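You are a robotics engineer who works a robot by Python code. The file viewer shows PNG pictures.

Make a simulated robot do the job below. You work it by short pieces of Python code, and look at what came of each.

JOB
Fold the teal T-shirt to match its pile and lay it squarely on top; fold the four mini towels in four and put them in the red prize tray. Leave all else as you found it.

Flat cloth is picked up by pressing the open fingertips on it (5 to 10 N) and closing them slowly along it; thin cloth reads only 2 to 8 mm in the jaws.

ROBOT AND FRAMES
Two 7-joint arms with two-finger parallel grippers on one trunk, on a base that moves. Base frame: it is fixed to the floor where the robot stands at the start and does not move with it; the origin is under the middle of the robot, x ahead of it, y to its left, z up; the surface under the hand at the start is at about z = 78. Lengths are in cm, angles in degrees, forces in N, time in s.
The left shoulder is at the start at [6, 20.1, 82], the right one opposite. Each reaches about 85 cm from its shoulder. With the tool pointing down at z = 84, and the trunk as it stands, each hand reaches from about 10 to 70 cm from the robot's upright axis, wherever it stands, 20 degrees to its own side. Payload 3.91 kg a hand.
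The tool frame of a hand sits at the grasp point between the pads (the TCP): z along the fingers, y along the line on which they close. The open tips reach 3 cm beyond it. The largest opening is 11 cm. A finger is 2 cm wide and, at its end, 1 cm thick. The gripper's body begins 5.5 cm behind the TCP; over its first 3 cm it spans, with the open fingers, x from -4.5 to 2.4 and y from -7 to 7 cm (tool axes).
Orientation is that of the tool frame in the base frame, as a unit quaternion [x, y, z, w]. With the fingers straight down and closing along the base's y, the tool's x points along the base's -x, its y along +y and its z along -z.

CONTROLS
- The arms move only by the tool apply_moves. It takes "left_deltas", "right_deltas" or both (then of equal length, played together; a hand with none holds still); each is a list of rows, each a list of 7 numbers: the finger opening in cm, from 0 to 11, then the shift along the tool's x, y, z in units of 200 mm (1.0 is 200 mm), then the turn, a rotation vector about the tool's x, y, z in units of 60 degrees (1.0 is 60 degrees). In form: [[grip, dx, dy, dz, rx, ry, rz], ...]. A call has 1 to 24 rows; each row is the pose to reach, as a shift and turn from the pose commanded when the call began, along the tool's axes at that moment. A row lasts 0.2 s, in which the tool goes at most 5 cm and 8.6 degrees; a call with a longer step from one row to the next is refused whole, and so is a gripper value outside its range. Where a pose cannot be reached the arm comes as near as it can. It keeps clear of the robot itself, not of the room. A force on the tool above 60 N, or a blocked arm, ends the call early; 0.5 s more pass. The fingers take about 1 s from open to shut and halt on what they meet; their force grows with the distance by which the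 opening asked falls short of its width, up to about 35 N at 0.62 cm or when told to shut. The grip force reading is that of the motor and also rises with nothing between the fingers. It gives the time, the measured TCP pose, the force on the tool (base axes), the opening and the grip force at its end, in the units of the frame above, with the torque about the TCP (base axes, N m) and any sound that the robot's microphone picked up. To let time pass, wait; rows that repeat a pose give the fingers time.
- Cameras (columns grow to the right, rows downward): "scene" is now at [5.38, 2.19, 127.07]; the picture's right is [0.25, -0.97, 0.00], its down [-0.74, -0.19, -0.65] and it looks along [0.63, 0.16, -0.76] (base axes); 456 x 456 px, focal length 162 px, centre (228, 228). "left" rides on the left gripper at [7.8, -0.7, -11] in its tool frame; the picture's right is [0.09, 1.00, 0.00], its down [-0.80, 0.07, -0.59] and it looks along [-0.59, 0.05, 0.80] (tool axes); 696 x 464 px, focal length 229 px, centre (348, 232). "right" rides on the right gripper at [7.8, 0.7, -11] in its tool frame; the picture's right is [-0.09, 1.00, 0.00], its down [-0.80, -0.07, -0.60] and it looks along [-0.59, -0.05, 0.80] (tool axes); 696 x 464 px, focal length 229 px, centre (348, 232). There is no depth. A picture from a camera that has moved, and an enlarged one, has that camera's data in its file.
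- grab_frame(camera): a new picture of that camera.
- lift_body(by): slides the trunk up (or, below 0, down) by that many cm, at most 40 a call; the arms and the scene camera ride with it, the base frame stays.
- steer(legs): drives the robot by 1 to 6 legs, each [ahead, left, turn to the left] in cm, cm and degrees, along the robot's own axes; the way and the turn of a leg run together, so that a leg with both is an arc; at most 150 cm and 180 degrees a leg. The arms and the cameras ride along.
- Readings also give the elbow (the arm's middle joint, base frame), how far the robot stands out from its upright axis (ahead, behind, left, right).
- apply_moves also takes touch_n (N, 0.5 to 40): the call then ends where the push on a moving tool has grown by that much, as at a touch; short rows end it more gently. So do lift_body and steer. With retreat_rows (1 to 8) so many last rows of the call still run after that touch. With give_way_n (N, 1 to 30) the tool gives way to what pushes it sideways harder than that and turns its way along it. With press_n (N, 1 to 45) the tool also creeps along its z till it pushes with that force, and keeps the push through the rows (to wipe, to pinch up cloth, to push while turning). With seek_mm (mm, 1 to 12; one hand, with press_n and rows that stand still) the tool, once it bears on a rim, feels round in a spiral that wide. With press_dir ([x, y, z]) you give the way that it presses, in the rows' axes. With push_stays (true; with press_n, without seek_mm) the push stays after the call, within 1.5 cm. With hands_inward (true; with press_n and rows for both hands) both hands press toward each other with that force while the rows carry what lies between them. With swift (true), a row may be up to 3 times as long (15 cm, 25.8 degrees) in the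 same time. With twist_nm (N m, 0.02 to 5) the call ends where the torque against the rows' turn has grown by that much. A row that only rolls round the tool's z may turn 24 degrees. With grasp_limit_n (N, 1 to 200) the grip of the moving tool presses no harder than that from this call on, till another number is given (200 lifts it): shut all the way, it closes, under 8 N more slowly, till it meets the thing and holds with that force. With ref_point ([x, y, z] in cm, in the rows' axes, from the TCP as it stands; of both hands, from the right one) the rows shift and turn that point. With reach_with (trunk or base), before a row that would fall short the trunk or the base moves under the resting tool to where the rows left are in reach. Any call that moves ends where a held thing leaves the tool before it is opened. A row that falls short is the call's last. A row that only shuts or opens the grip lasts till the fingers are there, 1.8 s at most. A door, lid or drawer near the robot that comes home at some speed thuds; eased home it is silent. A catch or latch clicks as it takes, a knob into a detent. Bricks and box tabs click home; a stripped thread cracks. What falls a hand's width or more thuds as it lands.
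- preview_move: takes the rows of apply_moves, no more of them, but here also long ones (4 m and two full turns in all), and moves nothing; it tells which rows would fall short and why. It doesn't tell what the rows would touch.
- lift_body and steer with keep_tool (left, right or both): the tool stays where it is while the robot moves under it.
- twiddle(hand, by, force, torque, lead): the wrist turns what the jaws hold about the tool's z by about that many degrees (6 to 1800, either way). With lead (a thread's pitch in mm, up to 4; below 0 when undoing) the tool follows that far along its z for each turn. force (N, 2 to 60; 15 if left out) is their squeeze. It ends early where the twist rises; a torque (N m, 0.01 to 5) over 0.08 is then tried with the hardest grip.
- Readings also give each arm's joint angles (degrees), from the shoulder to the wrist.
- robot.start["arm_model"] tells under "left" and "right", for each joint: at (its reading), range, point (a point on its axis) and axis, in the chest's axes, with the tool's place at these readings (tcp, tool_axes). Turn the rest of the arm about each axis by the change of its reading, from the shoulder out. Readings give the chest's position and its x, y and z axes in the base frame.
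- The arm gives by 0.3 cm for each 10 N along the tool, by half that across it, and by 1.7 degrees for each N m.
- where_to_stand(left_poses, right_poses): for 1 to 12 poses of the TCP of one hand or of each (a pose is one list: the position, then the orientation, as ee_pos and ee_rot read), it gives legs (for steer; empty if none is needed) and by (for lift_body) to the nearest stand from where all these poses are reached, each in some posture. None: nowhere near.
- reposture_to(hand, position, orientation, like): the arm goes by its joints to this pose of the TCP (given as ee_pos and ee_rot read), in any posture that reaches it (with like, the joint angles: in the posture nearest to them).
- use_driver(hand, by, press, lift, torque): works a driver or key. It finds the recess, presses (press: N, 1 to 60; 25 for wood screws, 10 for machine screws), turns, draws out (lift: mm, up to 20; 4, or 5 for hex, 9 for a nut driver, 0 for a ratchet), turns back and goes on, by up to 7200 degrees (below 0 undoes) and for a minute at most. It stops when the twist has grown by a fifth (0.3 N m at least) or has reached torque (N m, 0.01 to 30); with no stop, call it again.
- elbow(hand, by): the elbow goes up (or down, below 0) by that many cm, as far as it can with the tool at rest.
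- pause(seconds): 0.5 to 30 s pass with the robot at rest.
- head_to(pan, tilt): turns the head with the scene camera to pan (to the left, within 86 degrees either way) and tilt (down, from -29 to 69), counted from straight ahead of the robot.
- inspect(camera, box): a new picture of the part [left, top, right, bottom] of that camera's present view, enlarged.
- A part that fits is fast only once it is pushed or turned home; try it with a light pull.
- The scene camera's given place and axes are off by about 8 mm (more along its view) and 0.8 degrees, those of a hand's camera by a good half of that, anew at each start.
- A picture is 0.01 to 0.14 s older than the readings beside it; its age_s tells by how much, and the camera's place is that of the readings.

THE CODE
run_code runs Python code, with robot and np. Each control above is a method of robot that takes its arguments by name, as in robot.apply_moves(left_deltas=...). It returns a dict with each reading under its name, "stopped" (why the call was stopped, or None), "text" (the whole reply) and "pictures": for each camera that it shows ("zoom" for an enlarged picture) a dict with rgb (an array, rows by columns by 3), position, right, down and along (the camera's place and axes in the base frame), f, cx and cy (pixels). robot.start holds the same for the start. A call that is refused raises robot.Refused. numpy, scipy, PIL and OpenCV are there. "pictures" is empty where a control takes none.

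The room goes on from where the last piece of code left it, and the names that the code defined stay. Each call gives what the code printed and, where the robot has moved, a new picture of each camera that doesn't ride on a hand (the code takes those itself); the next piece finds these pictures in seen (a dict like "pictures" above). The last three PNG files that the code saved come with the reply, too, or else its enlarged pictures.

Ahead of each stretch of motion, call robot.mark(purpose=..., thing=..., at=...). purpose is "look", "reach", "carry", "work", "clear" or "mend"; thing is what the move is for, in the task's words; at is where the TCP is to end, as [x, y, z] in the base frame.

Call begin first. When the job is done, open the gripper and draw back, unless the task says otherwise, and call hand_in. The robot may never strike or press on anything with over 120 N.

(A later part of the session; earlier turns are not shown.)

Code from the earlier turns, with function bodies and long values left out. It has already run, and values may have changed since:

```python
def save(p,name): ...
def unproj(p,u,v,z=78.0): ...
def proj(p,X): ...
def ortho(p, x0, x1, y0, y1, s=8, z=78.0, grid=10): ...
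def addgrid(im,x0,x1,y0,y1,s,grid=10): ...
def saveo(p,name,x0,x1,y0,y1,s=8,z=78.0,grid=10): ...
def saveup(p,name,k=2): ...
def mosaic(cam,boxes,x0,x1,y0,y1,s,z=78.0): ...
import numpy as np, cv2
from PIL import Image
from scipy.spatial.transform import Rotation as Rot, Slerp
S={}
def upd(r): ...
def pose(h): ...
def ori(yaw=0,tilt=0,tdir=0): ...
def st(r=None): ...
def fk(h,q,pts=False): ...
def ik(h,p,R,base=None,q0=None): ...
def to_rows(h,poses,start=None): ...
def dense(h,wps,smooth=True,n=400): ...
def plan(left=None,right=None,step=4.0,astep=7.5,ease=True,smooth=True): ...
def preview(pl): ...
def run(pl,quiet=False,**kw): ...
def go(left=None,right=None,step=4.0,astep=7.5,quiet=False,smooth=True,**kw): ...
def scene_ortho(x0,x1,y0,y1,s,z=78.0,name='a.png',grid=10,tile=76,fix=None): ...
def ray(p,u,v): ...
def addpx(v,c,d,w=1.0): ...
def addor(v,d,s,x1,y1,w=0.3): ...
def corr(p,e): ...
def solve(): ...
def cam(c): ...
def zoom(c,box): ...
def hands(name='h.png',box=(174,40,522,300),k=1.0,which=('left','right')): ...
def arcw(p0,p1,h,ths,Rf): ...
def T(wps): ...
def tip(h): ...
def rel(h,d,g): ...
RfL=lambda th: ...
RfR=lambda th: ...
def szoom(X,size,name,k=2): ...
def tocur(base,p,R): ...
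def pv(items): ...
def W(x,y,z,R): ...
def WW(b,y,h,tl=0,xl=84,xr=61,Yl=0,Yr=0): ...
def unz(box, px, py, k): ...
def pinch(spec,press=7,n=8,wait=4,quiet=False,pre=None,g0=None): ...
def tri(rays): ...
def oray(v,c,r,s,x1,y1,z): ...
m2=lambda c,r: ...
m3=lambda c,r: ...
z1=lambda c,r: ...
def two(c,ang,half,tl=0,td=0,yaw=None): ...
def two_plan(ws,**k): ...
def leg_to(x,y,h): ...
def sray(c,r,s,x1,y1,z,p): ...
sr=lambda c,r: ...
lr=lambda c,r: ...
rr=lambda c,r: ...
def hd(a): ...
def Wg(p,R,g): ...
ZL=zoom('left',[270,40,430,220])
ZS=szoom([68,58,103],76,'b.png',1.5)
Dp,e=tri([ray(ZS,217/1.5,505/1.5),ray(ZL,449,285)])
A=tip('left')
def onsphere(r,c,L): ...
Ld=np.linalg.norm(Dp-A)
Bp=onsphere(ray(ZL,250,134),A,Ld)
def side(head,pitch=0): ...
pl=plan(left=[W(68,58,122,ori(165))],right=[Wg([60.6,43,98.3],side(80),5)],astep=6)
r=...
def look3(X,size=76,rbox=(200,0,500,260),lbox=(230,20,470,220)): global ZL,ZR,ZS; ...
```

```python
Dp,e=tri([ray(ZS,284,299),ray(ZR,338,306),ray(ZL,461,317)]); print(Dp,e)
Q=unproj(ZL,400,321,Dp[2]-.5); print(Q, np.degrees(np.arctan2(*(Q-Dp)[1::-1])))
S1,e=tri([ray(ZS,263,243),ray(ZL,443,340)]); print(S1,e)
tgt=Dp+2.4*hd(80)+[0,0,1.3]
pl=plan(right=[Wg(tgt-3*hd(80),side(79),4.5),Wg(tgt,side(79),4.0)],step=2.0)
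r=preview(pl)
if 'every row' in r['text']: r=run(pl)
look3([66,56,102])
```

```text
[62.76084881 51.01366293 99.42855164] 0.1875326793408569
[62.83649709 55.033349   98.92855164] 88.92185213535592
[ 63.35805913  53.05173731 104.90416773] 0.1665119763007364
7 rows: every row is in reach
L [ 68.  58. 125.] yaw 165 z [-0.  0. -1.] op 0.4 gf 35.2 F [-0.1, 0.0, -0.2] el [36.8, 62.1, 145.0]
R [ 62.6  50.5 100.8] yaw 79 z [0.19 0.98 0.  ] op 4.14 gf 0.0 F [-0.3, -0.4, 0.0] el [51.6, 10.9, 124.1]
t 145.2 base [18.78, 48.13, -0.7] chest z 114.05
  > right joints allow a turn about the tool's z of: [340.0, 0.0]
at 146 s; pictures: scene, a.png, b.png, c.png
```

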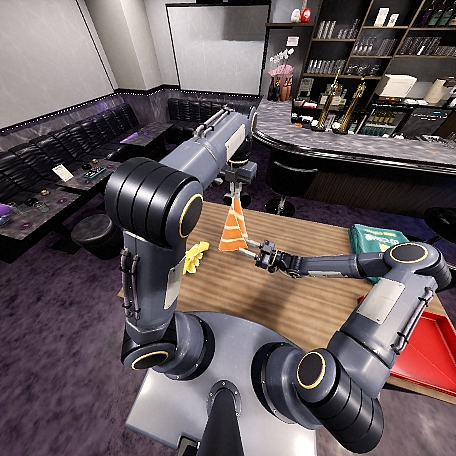

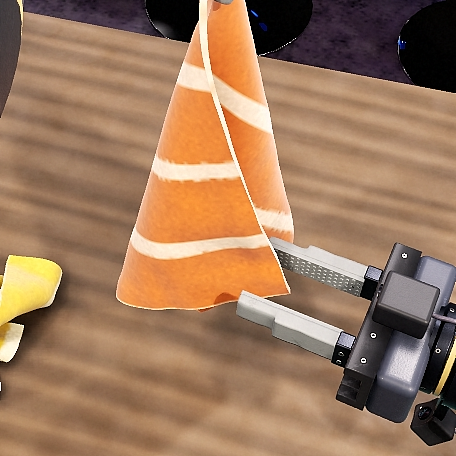

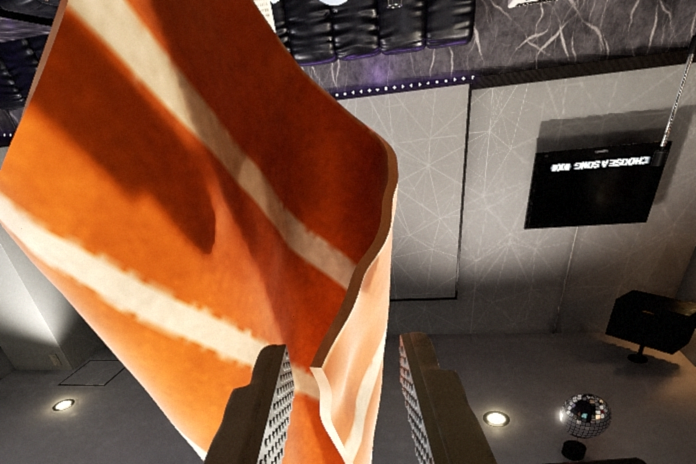

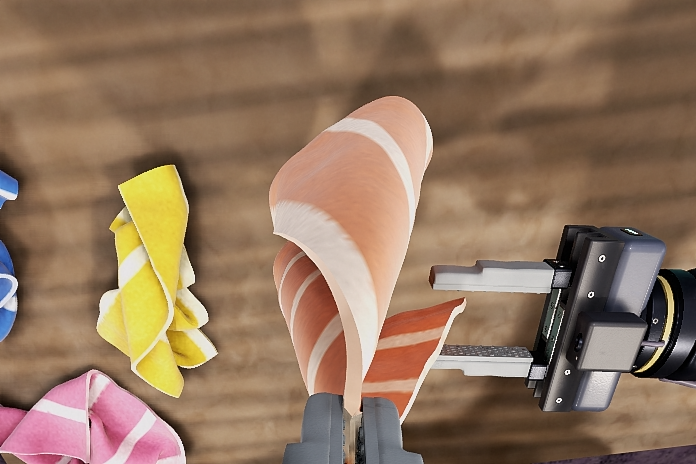

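```python
robot.mark(purpose='work',thing='orange mini towel: spread it',at=[60,36.5,110])
p,R=pose('right'); d=.6*hd(80)+.5*hd(-10)
r=run({'right':[(p+d*.5,R,2.5),(p+d,R,0),(p+d,R,0),(p+d,R,0),(p+d,R,0)]})
def spread_plan(endL,endR,RL,RR,dist,n=8,midyaw=None):
    a0,b0=tip('left'),tip('right'); a1,b1=np.array(endL,float),np.array(endR,float)
    sl=Slerp([0,1],Rot.concatenate([pose('left')[1],RL])); sr=Slerp([0,1],Rot.concatenate([pose('right')[1],RR]))
    d0=np.linalg.norm(a0-b0); wl=[];wr=[]
    for s in np.linspace(0,1,n+1)[1:]:
        c=(a0+b0)/2*(1-s)+(a1+b1)/2*s; v=(a0-b0)*(1-s)+(a1-b1)*s; v=v/np.linalg.norm(v)*(d0*(1-s)+dist*s-1.5*np.sin(np.pi*s))
        wl.append(W(*(c+v/2),sl(s))); wr.append(W(*(c-v/2),sr(s)))
    return plan(left=wl,right=wr,step=3,astep=6)
print(np.linalg.norm(tip('left')-tip('right')))
if S['right_opening']>.12:
    pl=spread_plan([60,58.5,107],[60,36.5,107],ori(270,25,-90),ori(90),22)
    r=preview(pl)
    if 'every row' in r['text']: r=run(pl)
z=szoom([60,47,97],110,'a.png',1.4)
hands(box=(0,0,696,464),k=.9)
```

```text
L [ 68.1  58.  125. ] yaw 165 z [-0.  0. -1.] op 0.4 gf 34.6 F [-0.1, -0.1, -0.2] el [36.8, 62.1, 145.0]
R [ 63.2  50.9 100.7] yaw 79 z [0.19 0.98 0.  ] op 0.29 gf 34.8 F [0.1, 0.2, -0.2] el [51.9, 11.3, 123.9]
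t 146.8 base [18.78, 48.13, -0.7] chest z 114.05
  > right joints allow a turn about the tool's z of: [340.0, 0.0]
22.107190475582073
19 rows: left hand would fall short: row 8, 9, 10, 11, 12, 13, 14, 15, 16, 17, 18, 19 (row 8: joint 6, 7 at its end (1 is at the shoulder); short by 0.4 cm and 3.0 degrees; another posture of the arm reaches the last pose; with reach_with the robot looks for a place from which the rows are in reach)
at 148 s; pictures: scene, a.png, h.png
```

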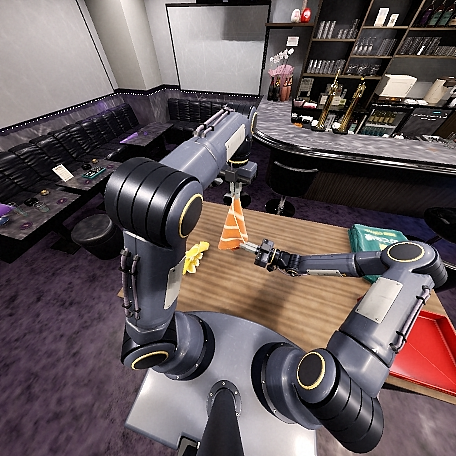

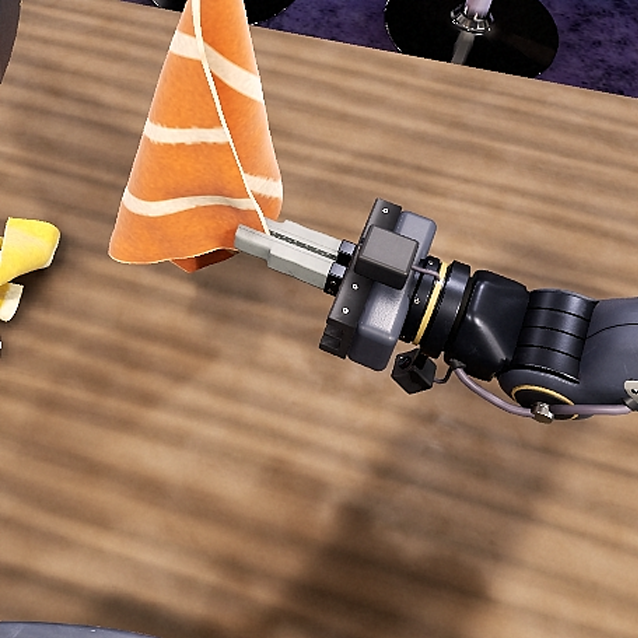

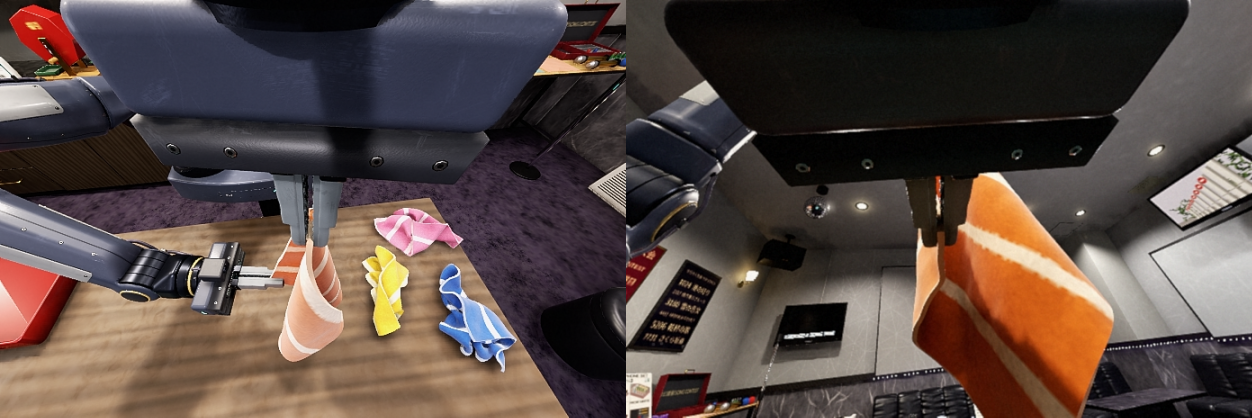

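```python
def pair(c,phi,dist,yl,yr,tl=0,td=0,inl=0,inr=0):
    """tips about c along heading phi (right->left); yaws are offsets from phi; inl/inr lean the tips inward; tl leans them toward td"""
    u=hd(phi); c=np.array(c,float); ax=np.array([np.sin(np.radians(td)),-np.cos(np.radians(td)),0]); Q=Rot.from_rotvec(ax*np.radians(tl))
    return W(*(c+u*dist/2),Q*ori(phi+yl,inl,phi+180)),W(*(c-u*dist/2),Q*ori(phi+yr,inr,phi))
cur=S['robot x, y, heading']
for phi,c,inl in[(30,[63,50],20),(20,[65,50],20),(15,[65,50],10),(0,[66,48],15)]:
  for n in(phi-90,phi+90):
    c3=np.array(c+[0.]); print(phi,c,inl,n,end=' ')
    pv([(cur,)+pair(c3+hd(n)*s+[0,0,78+h],phi,22,180,0,t,n,inl) for s,h,t in[(-3,28,0),(13,13,0),(7,8,20),(2,2,35),(-3,6,35)]])
```

```text
30 [63, 50] 20 -60 left hand would fall short: row 1, 2, 3 (row 1: the arm would meet the other arm; short by 5.5 cm and 16.0 degrees; another posture of the arm reaches the last pose; with reach_with the robot looks for a place from which the rows are in reach)
right hand would fall short: row 1, 3 (row 1: the arm would meet the other arm; short by 3.5 cm and 24.0 degrees; another posture of the arm reaches the last pose; with reach_with the robot looks for a place from which the rows are in reach)
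30 [63, 50] 20 120 left hand would fall short: row 1, 2, 3, 4, 5 (row 1: joint 6, 7 at its end (1 is at the shoulder); short by 7.6 cm and 20.0 degrees; no clear posture reaches the last pose from here; it does with the base 10.0 cm ahead and 0.0 to the left; it does with the tool turned by [-6.0, -29.0, -6.0] degrees about the base axes; with reach_with the robot looks for a place from which the rows are in reach)
right hand would fall short: row 1 (row 1: the arm would meet the other arm; short by 2.2 cm and 15.0 degrees; another posture of the arm reaches the last pose; with reach_with the robot looks for a place from which the rows are in reach)
20 [65, 50] 20 -70 left hand would fall short: row 1, 2, 3 (row 1: the arm would meet the other arm; short by 4.9 cm and 11.0 degrees; another posture of the arm reaches the last pose; with reach_with the robot looks for a place from which the rows are in reach)
right hand would fall short: row 1, 4 (row 1: the arm would meet the other arm; short by 3.5 cm and 28.0 degrees; another posture of the arm reaches the last pose; with reach_with the robot looks for a place from which the rows are in reach)
20 [65, 50] 20 110 left hand would fall short: row 1, 2, 3, 4, 5 (row 1: joint 6, 7 at its end (1 is at the shoulder); short by 8.1 cm and 16.0 degrees; no clear posture reaches the last pose from here; it does with the base 10.0 cm ahead and 0.0 to the left and the trunk moved by -15.0; it does with the tool turned by [-11.0, -27.0, -6.0] degrees about the base axes; with reach_with the robot looks for a place from which the rows are in reach)
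right hand would fall short: row 1 (row 1: the arm would meet the other arm; short by 2.9 cm and 22.0 degrees; another posture of the arm reaches the last pose; with reach_with the robot looks for a place from which the rows are in reach)
15 [65, 50] 10 -75 left hand would fall short: row 1, 2, 3 (row 1: the arm would meet the other arm; short by 4.8 cm and 8.0 degrees; another posture of the arm reaches the last pose; with reach_with the robot looks for a place from which the rows are in reach)
right hand would fall short: row 1 (row 1: the arm would meet the other arm; short by 2.6 cm and 22.0 degrees; another posture of the arm reaches the last pose; with reach_with the robot looks for a place from which the rows are in reach)
15 [65, 50] 10 105 left hand would fall short: row 1, 2, 3, 4, 5 (row 1: the arm would meet the other arm; short by 6.8 cm and 11.0 degrees; no clear posture reaches the last pose from here; it does with the base 10.0 cm ahead and 0.0 to the left; it does with the tool turned by [-15.0, -24.0, -9.0] degrees about the base axes; with reach_with the robot looks for a place from which the rows are in reach)
right hand would fall short: row 1 (row 1: the arm would meet the other arm; short by 3.8 cm and 31.0 degrees; another posture of the arm reaches the last pose; with reach_with the robot looks for a place from which the rows are in reach)
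0 [66, 48] 15 -90 left hand would fall short: row 1, 2, 3, 4 (row 1: the arm would meet the other arm; short by 5.7 cm and 6.0 degrees; another posture of the arm reaches the last pose; with reach_with the robot looks for a place from which the rows are in reach)
right hand would fall short: row 1 (row 1: the arm would meet the other arm; short by 2.4 cm and 23.0 degrees; another posture of the arm reaches the last pose; with reach_with the robot looks for a place from which the rows are in reach)
0 [66, 48] 15 90 left hand would fall short: row 1, 2, 3, 4, 5 (row 1: the arm would meet the other arm; short by 7.7 cm and 7.0 degrees; no clear posture reaches the last pose from here; it does with the base 7.1 cm ahead and -7.1 to the left; it does with the tool turned by [-20.0, -21.0, -8.0] degrees about the base axes; with reach_with the robot looks for a place from which the rows are in reach)
right hand would fall short: row 1 (row 1: the arm would meet the other arm; short by 3.6 cm and 31.0 degrees; another posture of the arm reaches the last pose; with reach_with the robot looks for a place from which the rows are in reach)
at 149 s; pictures: scene
```

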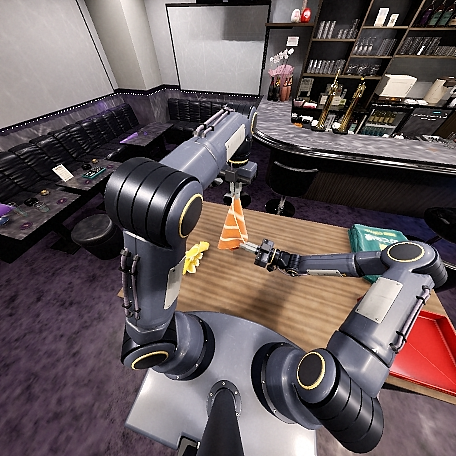

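```python
def spread_ws(end,dist,n=6,h1='left',h2='right'):
    (pl_,RL,_),(pr_,RR,_)=end; a1=pl_+3*RL.as_matrix()[:,2]; b1=pr_+3*RR.as_matrix()[:,2]
    a0,b0=tip('left'),tip('right')
    sl=Slerp([0,1],Rot.concatenate([pose('left')[1],RL])); sr=Slerp([0,1],Rot.concatenate([pose('right')[1],RR]))
    d0=np.linalg.norm(a0-b0); ws=[]
    for s in np.linspace(0,1,n+1)[1:]:
        c=(a0+b0)/2*(1-s)+(a1+b1)/2*s; v=(a0-b0)*(1-s)+(a1-b1)*s; v=v/np.linalg.norm(v)*(d0*(1-s)+dist*s-.7*np.sin(np.pi*s))
        ws.append((W(*(c+v/2),sl(s)),W(*(c-v/2),sr(s))))
    return ws
def pvw(ws,short=True):
    r=robot.preview_move(**{h+'_deltas':to_rows(h,[(w[i][0],w[i][1],0) for w in ws]) for i,h in enumerate(('left','right'))})
    print(' | '.join(l[:125] for l in r['text'].split('\n'))); return 'every row' in r['text']
for phi,c,inl,yl in[(30,[62,54],20,180),(45,[62,54],20,170),(45,[62,54],20,160),(60,[60,52],20,150),(60,[60,52],20,140),(20,[64,54],20,180),(45,[60,58],20,180)]:
    n=phi-90
    c3=np.array(c+[0.]); print(phi,c,inl,yl,end=' ')
    ws=[pair(c3+hd(n)*s+[0,0,78+h],phi,22,yl,0,t,n,inl) for s,h,t in[(-3,28,0),(13,13,0),(7,8,20),(2,2,35),(-3,6,35)]]
    pvw(spread_ws(ws[0],22)+ws[1:])
```

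```text
30 [62, 54] 20 180 left hand would fall short: row 5, 6, 7, 8 (row 5: the arm would meet the other arm; short by 2.2 cm and 6.0 degrees; another | right hand would fall short: row 5, 10 (row 5: the arm would meet the other arm; short by 0.8 cm and 6.0 degrees; the last po
45 [62, 54] 20 170 left hand would fall short: row 6, 7, 8 (row 6: joint 6, 7 at its end (1 is at the shoulder); short by 0.3 cm and 1.0 degrees
45 [62, 54] 20 160 left hand would fall short: row 7, 8 (row 7: joint 6, 7 at its end (1 is at the shoulder); short by 14.1 cm and 0.0 degrees;  | right hand would fall short: row 7 (row 7: the arm would meet the other arm; short by 19.9 cm and 0.0 degrees; another postur
60 [60, 52] 20 150 left hand would fall short: row 7, 8 (row 7: joint 6, 7 at its end (1 is at the shoulder); short by 10.0 cm and 1.0 degrees;  | right hand would fall short: row 8, 9, 10 (row 8: the arm would meet the other arm; short by 2.9 cm and 7.0 degrees; another 
60 [60, 52] 20 140 left hand would fall short: row 7, 8 (row 7: joint 7 at its end (1 is at the shoulder); short by 2.5 cm and 0.0 degrees; anot | right hand would fall short: row 8 (row 8: the arm would meet the other arm; short by 2.1 cm and 5.0 degrees; another posture
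20 [64, 54] 20 180 left hand would fall short: row 5, 6, 7, 8 (row 5: the arm would meet the other arm; short by 2.2 cm and 4.0 degrees; another | right hand would fall short: row 5 (row 5: the arm would meet the other arm; short by 1.2 cm and 10.0 degrees; another postur
45 [60, 58] 20 180 left hand would fall short: row 5, 6, 7, 8 (row 5: the arm would meet the other arm; short by 1.0 cm and 3.0 degrees; another | right hand would fall short: row 5, 10 (row 5: the arm would meet the other arm; short by 0.7 cm and 4.0 degrees; the last po
at 149 s; pictures: scene
```

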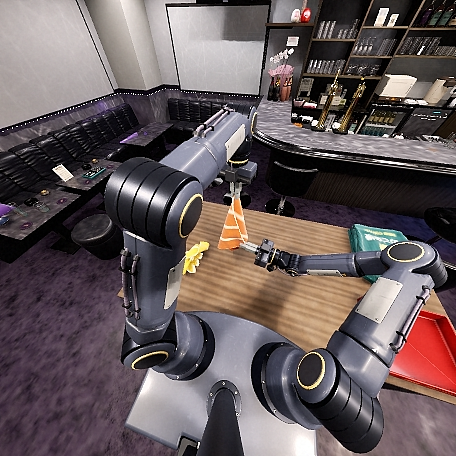

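```python
print(S['left_joint angles'],S['right_joint angles'])
def chain(h,poses,base=None):
    q=np.array(S[h+'_joint angles']);out=[]
    for p,R in poses:
        q,e,P=ik(h,p,R,base,q); out.append((q,e,P))
    return out
for phi,c,inl,yl in[(45,[62,54],0,170),(45,[62,62],0,180),(45,[58,58],10,180),(60,[58,56],10,170)]:
    n=phi-90; c3=np.array(c+[0.]); print(phi,c,inl,yl)
    ws=[pair(c3+hd(n)*s+[0,0,78+h],phi,22,yl,0,t,n,inl) for s,h,t in[(-3,28,0),(13,13,0),(7,8,20),(2,2,35)]]
    ws=spread_ws(ws[0],22,3)+ws[1:]
    for q,e,P in chain('left',[w[0][:2] for w in ws])[2:]: print('   ',q.round(),round(e,1),P[3].round())
    pvw(ws)
```

```text
[-53.5, 37.3, -52.3, 66.4, 8.7, 91.2, 172.8] [23.7, 63.8, 25.0, 110.1, 81.7, 49.1, -172.2]
45 [62, 54] 0 170
    [ -48.   98. -125.   92.   81.  111.  169.] 0.0 [ 47.  43. 118.]
    [-49.  97. -91.  84.  90.  77. 169.] 9.7 [ 47.  43. 119.]
    [-48.  98. -84.  94. 105.  71. 166.] 0.0 [ 47.  43. 118.]
    [-41. 105. -76. 106. 133.  78. 139.] 0.0 [ 50.  45. 113.]
left hand would fall short: row 3, 4, 5, 6 (row 3: the arm would meet the other arm; short by 3.4 cm and 9.0 degrees; another | right hand would fall short: row 3, 5, 6 (row 3: the arm would meet the other arm; short by 1.4 cm and 12.0 degrees; another 
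45 [62, 62] 0 180
    [ -40.   92. -123.   92.   78.  107.  169.] 0.0 [ 51.  47. 121.]
    [-42.  94. -93.  88.  90.  77. 169.] 9.4 [ 50.  46. 119.]
    [-39.  95. -86.  94. 104.  74. 166.] 0.0 [ 51.  47. 119.]
    [-27.  99. -78. 103. 127.  81. 140.] 0.0 [ 55.  52. 115.]
left hand would fall short: row 4, 5, 6 (row 4: joint 6, 7 at its end (1 is at the shoulder); short by 19.3 cm and 0.0 degree | right hand would fall short: row 5, 6 (row 5: the arm would meet the other arm; short by 7.0 cm and 18.0 degrees; another pos
45 [58, 58] 10 180
    [ -44.   89. -119.   95.   72.  112.  169.] 0.1 [ 49.  46. 123.]
    [-44.  96. -93.  90.  90.  88. 169.] 9.9 [ 49.  45. 119.]
    [-41.  96. -86.  97. 103.  84. 166.] 0.0 [ 50.  46. 118.]
    [-30. 101. -77. 105. 123.  90. 140.] 0.0 [ 54.  50. 114.]
left hand would fall short: row 3, 4, 5, 6 (row 3: the arm would meet the other arm; short by 4.5 cm and 13.0 degrees; anothe | right hand would fall short: row 3, 5, 6 (row 3: the arm would meet the other arm; short by 3.1 cm and 20.0 degrees; the last
60 [58, 56] 10 170
    [ -48.   90. -120.  103.   72.  112.  169.] 0.4 [ 48.  44. 123.]
    [-43.  92. -90.  93.  90.  84. 169.] 9.7 [ 50.  46. 121.]
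    [-44.  94. -83. 104. 106.  78. 164.] 0.0 [ 49.  45. 120.]
    [-35. 102. -74. 116. 133.  87. 137.] 0.0 [ 52.  48. 114.]
left hand would fall short: row 3, 4, 5, 6 (row 3: the arm would meet the other arm; short by 5.1 cm and 16.0 degrees; anothe | right hand would fall short: row 3, 5, 6 (row 3: the arm would meet the other arm; short by 2.8 cm and 19.0 degrees; another
at 149 s; pictures: scene
```

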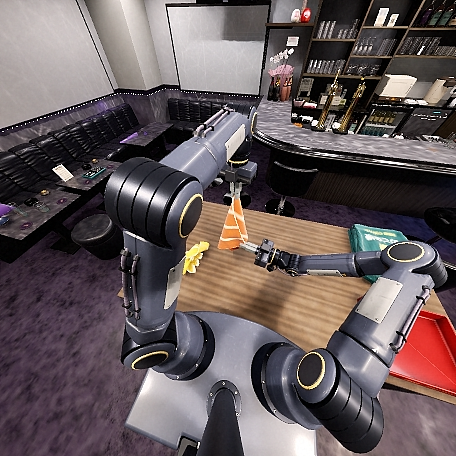

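```python
for phi,c,inl,yl,n in[(0,[64,58],0,150,-90),(0,[64,58],10,145,-90),(10,[64,58],10,140,-80),(15,[64,58],10,130,-75),(10,[64,48],10,135,100),(25,[63,57],15,120,-65)]:
    c3=np.array(c+[0.]); print(phi,c,inl,yl,n)
    ws=[pair(c3+hd(n)*s+[0,0,78+h],phi,22,yl,0,t,n,inl) for s,h,t in[(-3,28,0),(12,13,0),(7,8,20),(2,2,35),(-3,6,35)]]
    ws=spread_ws(ws[0],22,6)+ws[1:]
    print('   j7',[int(q[6]) for q,e,P in chain('left',[w[0][:2] for w in ws])])
    pvw(ws)
```

```text
0 [64, 58] 0 150 -90
   j7 [168, 164, 160, 156, 153, 149, 162, 137, 115, 114]
left hand would fall short: row 6 (row 6: the arm would meet the other arm; short by 1.0 cm and 1.0 degrees; another posture  | right hand would fall short: row 6 (row 6: the arm would meet the other arm; short by 0.4 cm and 4.0 degrees; another posture
0 [64, 58] 10 145 -90
   j7 [166, 161, 157, 153, 149, 145, 157, 135, 116, 114]
left hand would fall short: row 6 (row 6: the arm would meet the other arm; short by 2.0 cm and 2.0 degrees; another posture  | right hand would fall short: row 6 (row 6: the arm would meet the other arm; short by 1.4 cm and 12.0 degrees; another postur
10 [64, 58] 10 140 -80
   j7 [167, 162, 158, 154, 150, 146, 159, 135, 113, 111]
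every row is in reach
15 [64, 58] 10 130 -75
   j7 [166, 160, 155, 150, 145, 141, 153, 129, 105, 103]
every row is in reach
10 [64, 48] 10 135 100
   j7 [168, 166, 163, 161, 160, 158, 139, 158, 168, 168]
left hand would fall short: row 10 (row 10: joint 7 at its end (1 is at the shoulder); short by 6.3 cm and 0.0 degrees; no cl
25 [63, 57] 15 120 -65
   j7 [166, 160, 154, 148, 143, 138, 150, 124, 98, 95]
every row is in reach
at 149 s; pictures: scene
```

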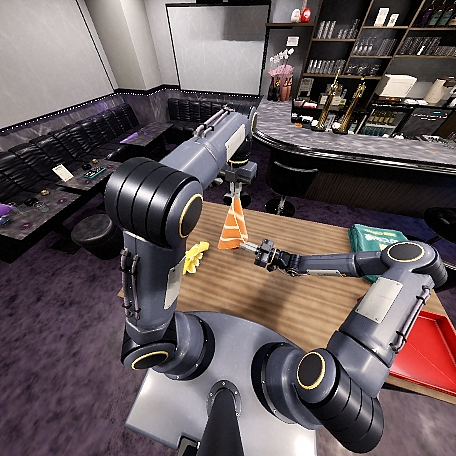

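```python
PHI,C3,INL,YL,N=10,np.array([64,58,0.]),10,146,-80
ws=spread_ws(pair(C3+hd(N)*-3+[0,0,107],PHI,22,YL,0,0,N,INL),22,8)
pl=two_plan(ws,step=2.5,astep=6); r=preview(pl)
robot.mark(purpose='work',thing='orange mini towel: spread it',at=list(ws[-1][1][0]))
if 'every row' in r['text']: r=run(pl)
z=szoom([63,60,95],110,'a.png',1.4)
hands(box=(0,0,696,464),k=.9)
```

```text
20 rows: right hand would fall short: row 19 (row 19: the arm would meet the other arm; short by 0.6 cm and 5.0 degrees; another posture of the arm reaches the last pose; with reach_with the robot looks for a place from which the rows are in reach)
at 149 s; pictures: scene, a.png, h.png
```

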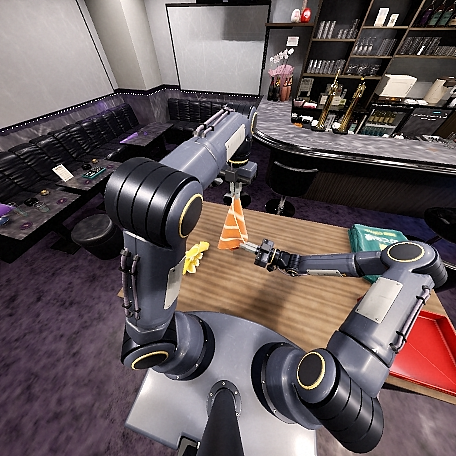

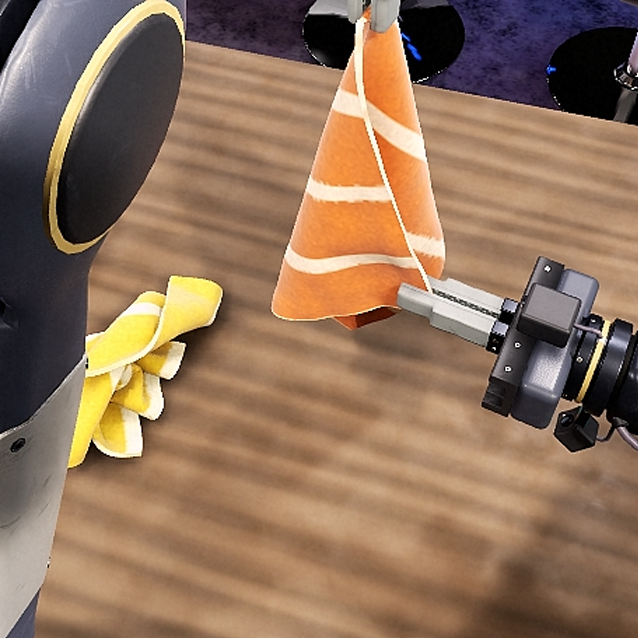

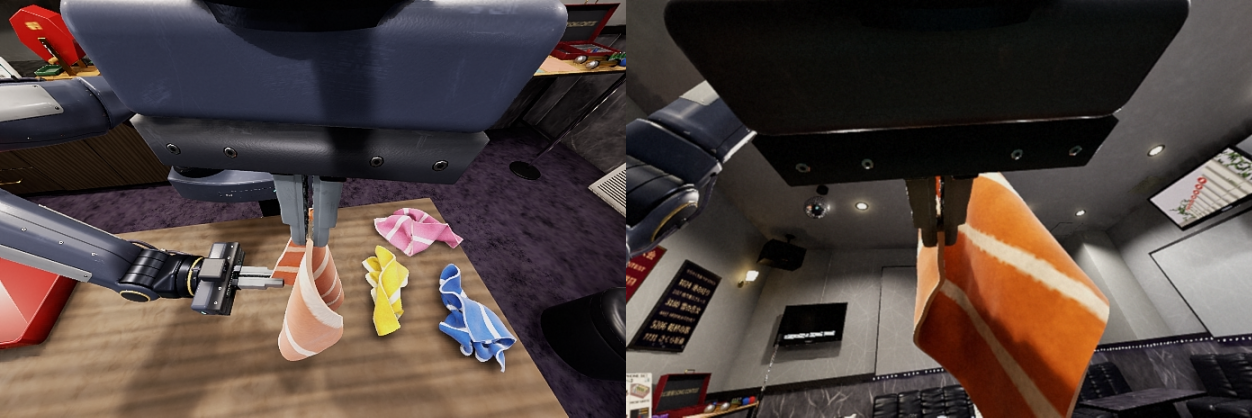

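```python
PHI,C3,INL,YL,N=15,np.array([64,57,0.]),10,140,-75
ws=spread_ws(pair(C3+hd(N)*-2+[0,0,107],PHI,22,YL,0,-8,N,INL),22,8)
pl=two_plan(ws,step=2.5,astep=6); r=preview(pl)
robot.mark(purpose='work',thing='orange mini towel: spread it',at=[float(a) for a in ws[-1][1][0]])
if 'every row' in r['text']:
    r=run(pl)
    z=szoom([63,60,95],110,'a.png',1.4)
    hands(box=(0,0,696,464),k=.9)
```

```text
19 rows: every row is in reach
L [ 74.8  61.6 110. ] yaw 156 z [-0.2   0.08 -0.98] op 0.4 gf 35.0 F [-0.4, -0.1, 0.1] el [48.1, 60.0, 136.9]
R [ 53.   55.7 110. ] yaw 15 z [-0.04  0.14 -0.99] op 0.29 gf 35.0 F [0.2, 0.4, -0.4] el [55.8, 22.21, 124.9]
t 153.0 base [18.78, 48.13, -0.7] chest z 113.99
  > left joints allow a turn about the tool's z of: [360.0, 0.0]
  > right joints allow a turn about the tool's z of: [310.0, -70.0]
at 154 s; pictures: scene, a.png, h.png
```

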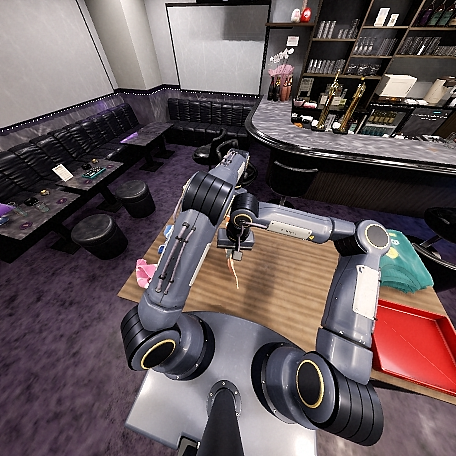

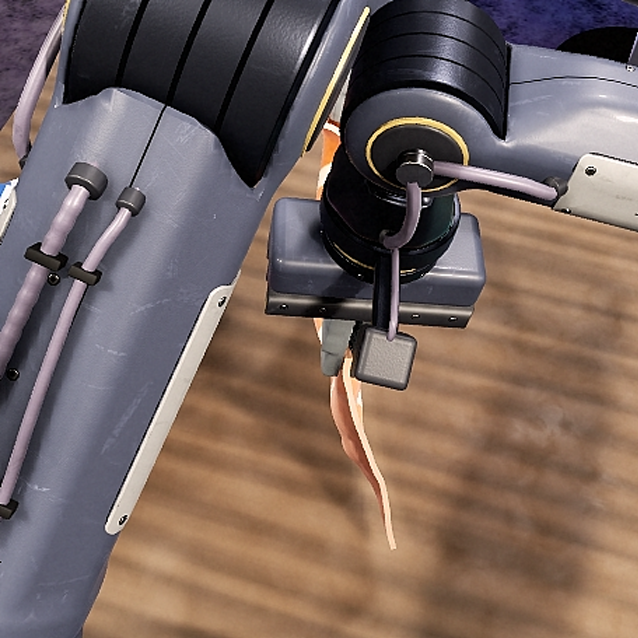

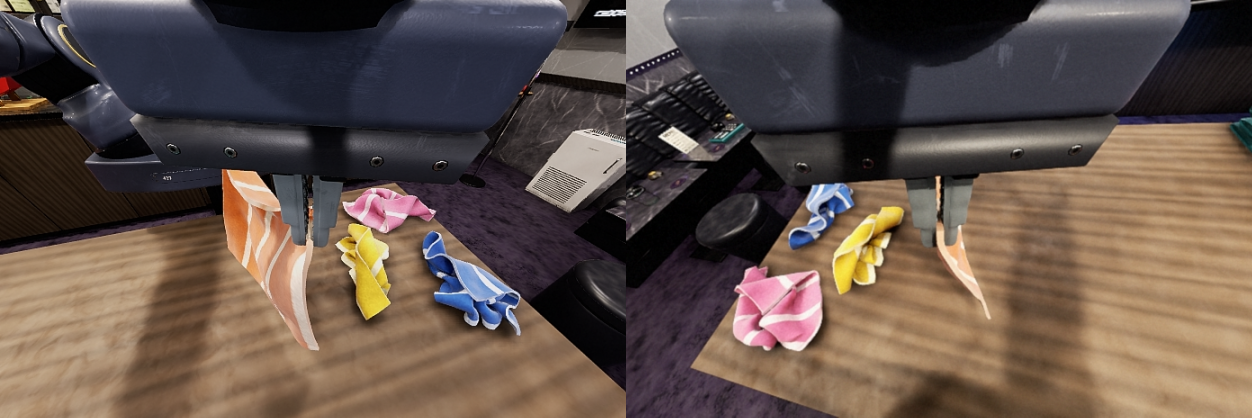

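```python
FB=(0,0,696,464)
def hp(c,px,py,box=FB,k=.9):
    if c=='right' and px>=696*k: px-=int(round(696*k))
    return ray(cam(c),*unz(box,px,py,k))
Cp,e=tri([ray(z,393/1.4,548/1.4),hp('right',990,318)]);print(Cp,e,np.linalg.norm(Cp-tip('right')),tip('right'))
print(onsphere(hp('left',317,350),tip('left'),np.linalg.norm(Cp-tip('right'))),tip('left'))
```

```text
[51.19309324 50.92301677 83.04698585] 0.22692591928670997 24.639620298713776 [ 52.85086895  56.09027065 107.08158915]
[75.81059241 62.53586869 82.50526348] [ 74.19050546  61.81966333 107.08113085]
at 155 s; pictures: none, as the robot has not moved
```

```python
robot.mark(purpose='work',thing='orange mini towel: lay its lower half down',at=[58,35,94])
ws=[pair(C3+hd(N)*s+[0,0,78+h],ph,22,yl,0,t,N,INL) for s,h,t,ph,yl in[(1.5,24.5,-8,14,140),(8,22.3,-6,12,139),(14,18.5,-2,10,138),(19,13.5,4,10,137)]]
pl=two_plan(ws,step=2.2,astep=6); r=preview(pl)
if 'every row' in r['text']:
    r=run(pl)
    M=scene_ortho(45,90,25,70,14,z=78.3,grid=5)
    hands(box=(0,0,696,464),k=.9)
```

```text
14 rows: every row is in reach
L [80.2 40.8 94.5] yaw 147 z [-0.15 -0.09 -0.98] op 0.4 gf 35.6 F [-0.5, 0.0, 0.0] el [54.3, 53.6, 120.9]
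R [58.1 36.9 94.5] yaw 10 z [ 0.02 -0.07 -1.  ] op 0.29 gf 35.6 F [0.0, 0.0, -0.5] el [51.1, 8.1, 118.6]
t 158.4 base [18.78, 48.13, -0.7] chest z 114.07
  > left joints allow a turn about the tool's z of: [340.0, -10.0]
  > right joints allow a turn about the tool's z of: [290.0, -60.0]
at 159 s; pictures: scene, a.png, h.png
```

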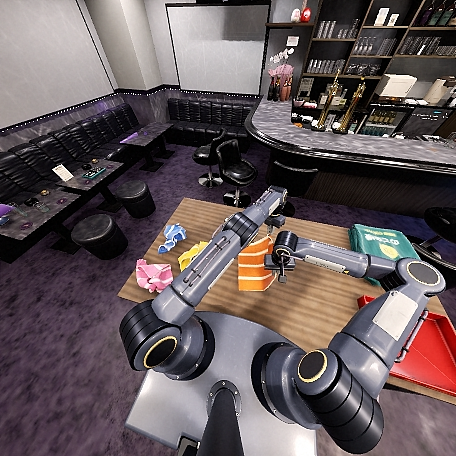

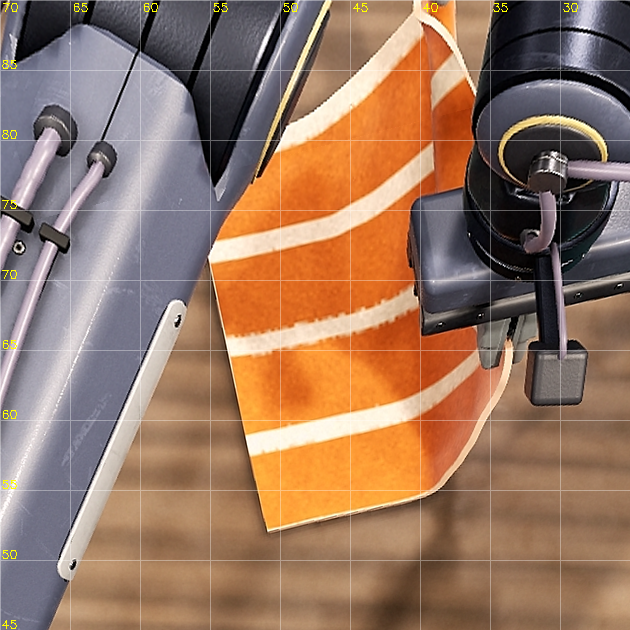

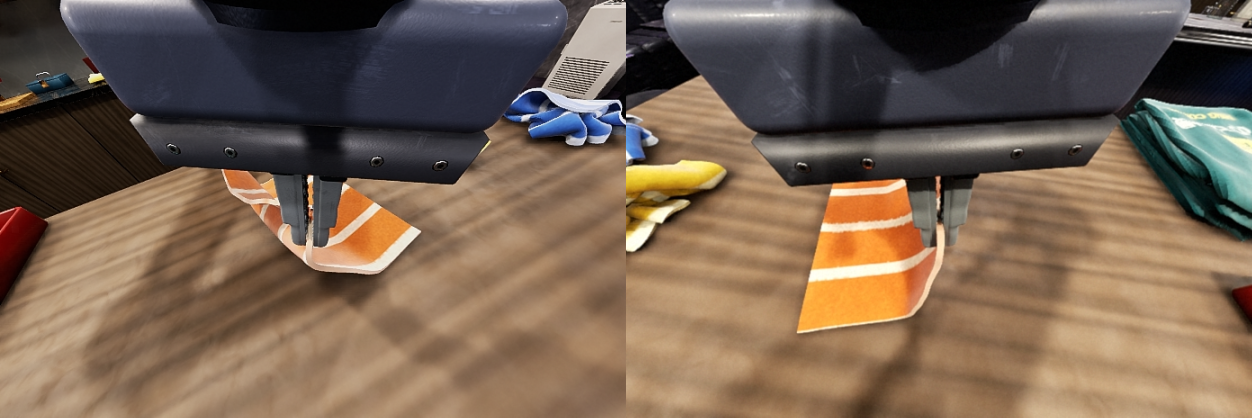

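```python
def onz(r,z): o,d=r; return o+d*(z-o[2])/d[2]
def clear(p,R,g=0):
    pts=[[x,y,z] for x in(-4.5,2.6) for y in(-7.3,7.3) for z in(-5.5,-13)]+[[7.8+a,b,-11+c] for a in(-2,2.5) for b in(-2.8,2.8) for c in(-2.5,2.5)]
    f=[[x,s*(g/2+.7),3] for x in(-1,1) for s in(-1,1)]
    return round((R.apply(pts)+p)[:,2].min()-78,1),round((R.apply(f)+p)[:,2].min()-78,1)
Cc=onz(hp('right',797,333),78.35); Bc=onz(hp('left',420,230),78.35); print(Cc,Bc,np.linalg.norm(Cc-Bc))
u=(Bc-Cc)/np.linalg.norm(Bc-Cc); ph=np.degrees(np.arctan2(u[1],u[0])); n=hd(ph-90); print(ph)
tR=Cc+1.6*u+2.1*n; tL=Bc-2.6*u+2.1*n; print(tR,tL,np.linalg.norm(tR-tL))
def fold_ws(tL,tR,ph,yl,yr,nd,tilt=42,hend=1.7,inl=0,inr=0,t0=0,yl0=None):
    a0,b0=tip('left'),tip('right'); ws=[]; h0=(a0[2]+b0[2])/2-78
    for s,hh in[(.3,.86),(.6,.6),(.85,.28),(1,0)]:
        a=a0+(tL-a0)*s; b=b0+(tR-b0)*s; c=(a+b)/2; c[2]=78+hend+(h0-hend)*hh
        v=a-b; p2=np.degrees(np.arctan2(v[1],v[0]))
        ws.append(pair(c,p2,np.linalg.norm(v[:2]),yl if yl0 is None else yl0+(yl-yl0)*s,yr,t0+(tilt-t0)*s,nd,inl,inr))
    return ws
ws=fold_ws(tL,tR,ph,170,0,ph-90,inl=15,t0=5,yl0=137)
print([clear(w[0],w[1]) for w in ws[-1]])
pl=two_plan(ws,step=1.8,astep=5); r=preview(pl)
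```

```text
[51.88458832 50.4452817  78.35      ] [78.7966998  56.59366842 78.35      ] 27.60551401096996
12.869026535570123
[53.91211769 48.75438708 78.35      ] [76.72972588 53.96733661 78.35      ] 23.405514010969956
[(np.float64(2.6), np.float64(1.1)), (np.float64(3.1), np.float64(1.2))]
13 rows: every row is in reach
at 159 s; pictures: scene
```

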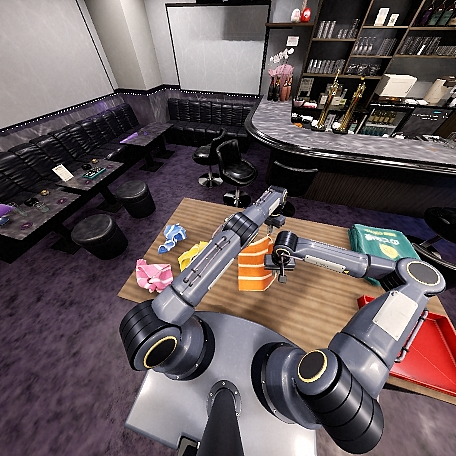

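```python
robot.mark(purpose='work',thing='orange mini towel: first fold',at=[53.5,50.7,82])
r=run(pl)
M=scene_ortho(45,90,25,70,14,z=78.8,grid=5)
hands(box=(150,0,550,266),k=.9)
```

```text
L [77.  56.  81.7] yaw 179 z [-0.11 -0.69 -0.71] op 0.38 gf 35.5 F [-1.2, -0.5, 0.3] el [58.0, 70.5, 119.6]
R [53.5 50.7 82. ] yaw 13 z [ 0.15 -0.65 -0.75] op 0.29 gf 35.2 F [0.6, 0.3, 0.0] el [56.3, 39.0, 115.0]
t 162.5 base [18.78, 48.13, -0.7] chest z 113.94
  > left joints allow a turn about the tool's z of: [360.0, -30.0]
  > right joints allow a turn about the tool's z of: [290.0, -80.0]
at 162 s; pictures: scene, a.png, h.png
```

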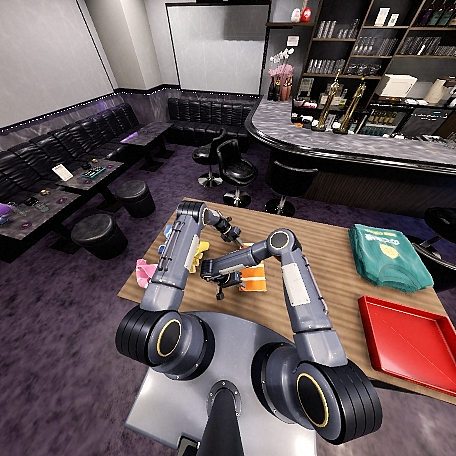

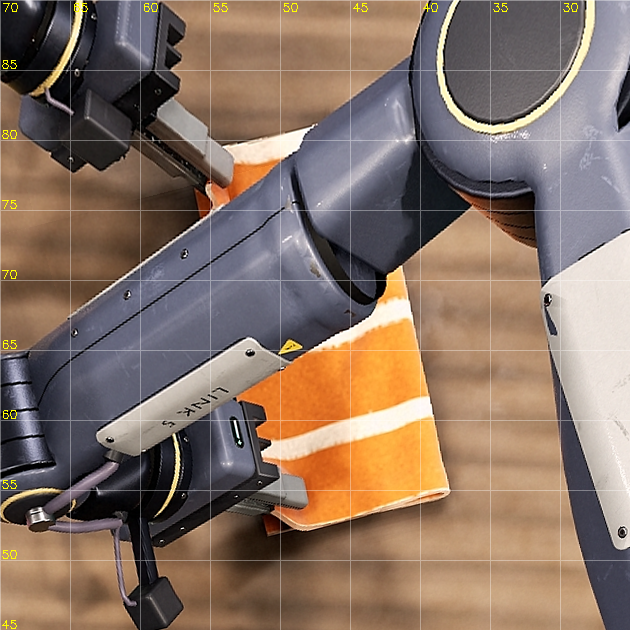

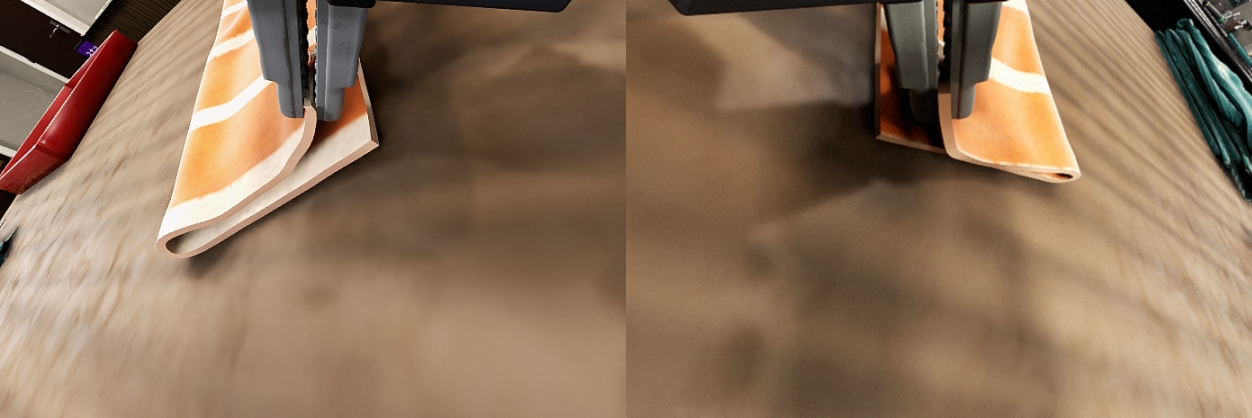

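```python
def release_rows(h,g=2.4,back=4.5,lift=.5):
    p,R=pose(h); zt=R.as_matrix()[:,2]; zh=np.array([zt[0],zt[1],0]); zh/=max(1e-6,np.linalg.norm(zh)); up=np.array([0,0,1.])
    return [(p+up*lift*.5,R,g*.6),(p+up*lift,R,g),(p+up*lift,R,g),(p+up*lift-zh*1,R,g),(p+up*(lift+.3)-zh*2.3,R,g),(p+up*(lift+1.2)-zh*(back-.8),R,g),(p+up*(lift+3)-zh*back,R,g)]
robot.mark(purpose='clear',thing='orange mini towel',at=[52.5,55,85.5])
r=run({h:release_rows(h) for h in('left','right')},quiet=True)
robot.mark(purpose='reach',thing='orange mini towel, middle of the strip',at=[66.8,47.2,86])
pl=plan(left=[Wg([76,68,92],ori(150,20,-80),4),Wg([68,80,96],ori(100),4)],right=[Wg([57,50,88],ori(-20,22,-77),5),Wg([66.8,47.2,85],ori(-77),6)])
r=preview(pl)
if 'every row' in r['text']: r=run(pl)
M=scene_ortho(45,90,25,70,14,z=78.8,grid=5)
hands(box=(100,0,596,330),k=.9)
```

```text
15 rows: every row is in reach
L [67.9 79.9 99. ] yaw 100 z [-0. -0. -1.] op 3.98 gf 0.0 F [0.4, 0.1, 0.1] el [45.3, 73.6, 140.4]
R [66.9 47.2 87.9] yaw -77 z [-0.  0. -1.] op 6.03 gf 0.1 F [0.0, 0.4, 0.1] el [56.4, 20.5, 121.4]
t 167.8 base [18.78, 48.13, -0.7] chest z 114.08
  > left joints allow a turn about the tool's z of: [290.0, -130.0]
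  > right joints allow a turn about the tool's z of: [240.0, -140.0]
at 168 s; pictures: scene, a.png, h.png
```

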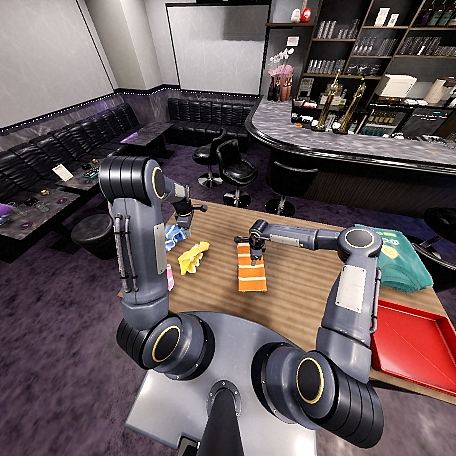

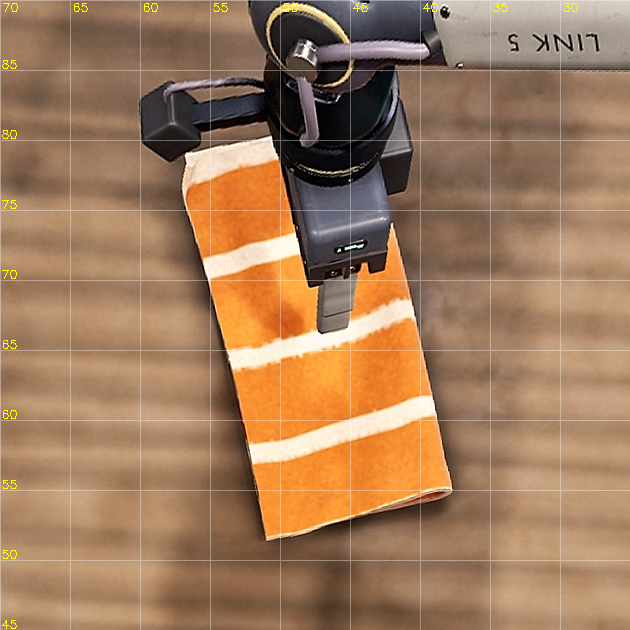

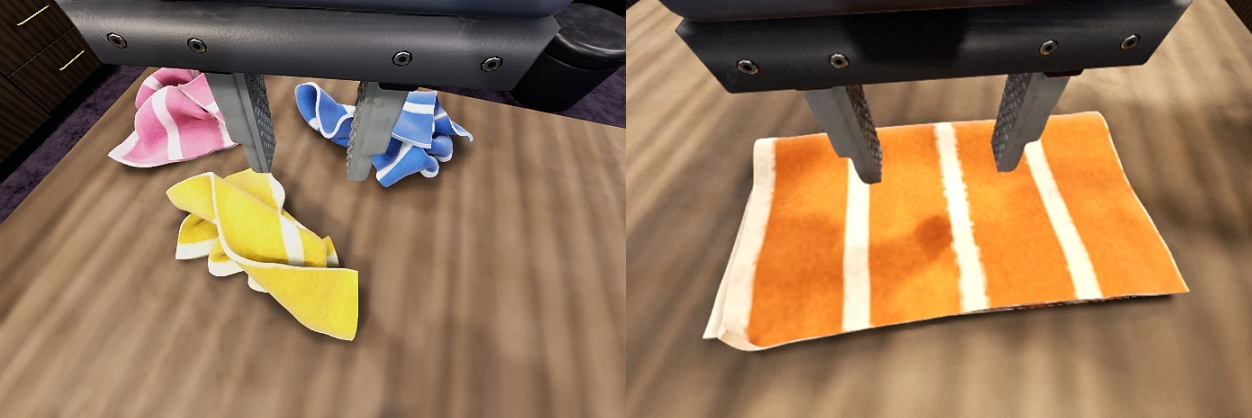

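```python
r=go(right=[Wg([66.9,47.2,80.2],ori(-77),6)],step=2.5,quiet=True)
robot.mark(purpose='work',thing='orange mini towel: second fold',at=[66.9,47.2,98])
r=pinch({'right':[0,0,0]},press=8,wait=5,n=9)
hands('a.png',box=(100,0,596,330),k=.9,which=('right',))
r=go(right=[W(66.9,47.2,84,ori(-77))],step=1.8,quiet=True)
hands('b.png',box=(100,0,596,330),k=.9,which=('right',))
z=szoom([67,47,82],60,'c.png',1.2)
```

```text
L [67.9 79.9 99. ] yaw 100 z [-0. -0. -1.] op 3.98 gf 0.1 F [0.2, 0.0, 0.1] el [45.3, 73.6, 140.4]
R [66.9 47.3 81.6] yaw -77 z [ 0.  0. -1.] op 0.9 gf 35.0 F [0.7, 0.5, 9.5] el [57.3, 21.6, 117.7]
t 176.3 base [18.78, 48.13, -0.7] chest z 114.09
  > right joints allow a turn about the tool's z of: [240.0, -140.0]
at 178 s; pictures: scene, a.png, b.png, c.png
```

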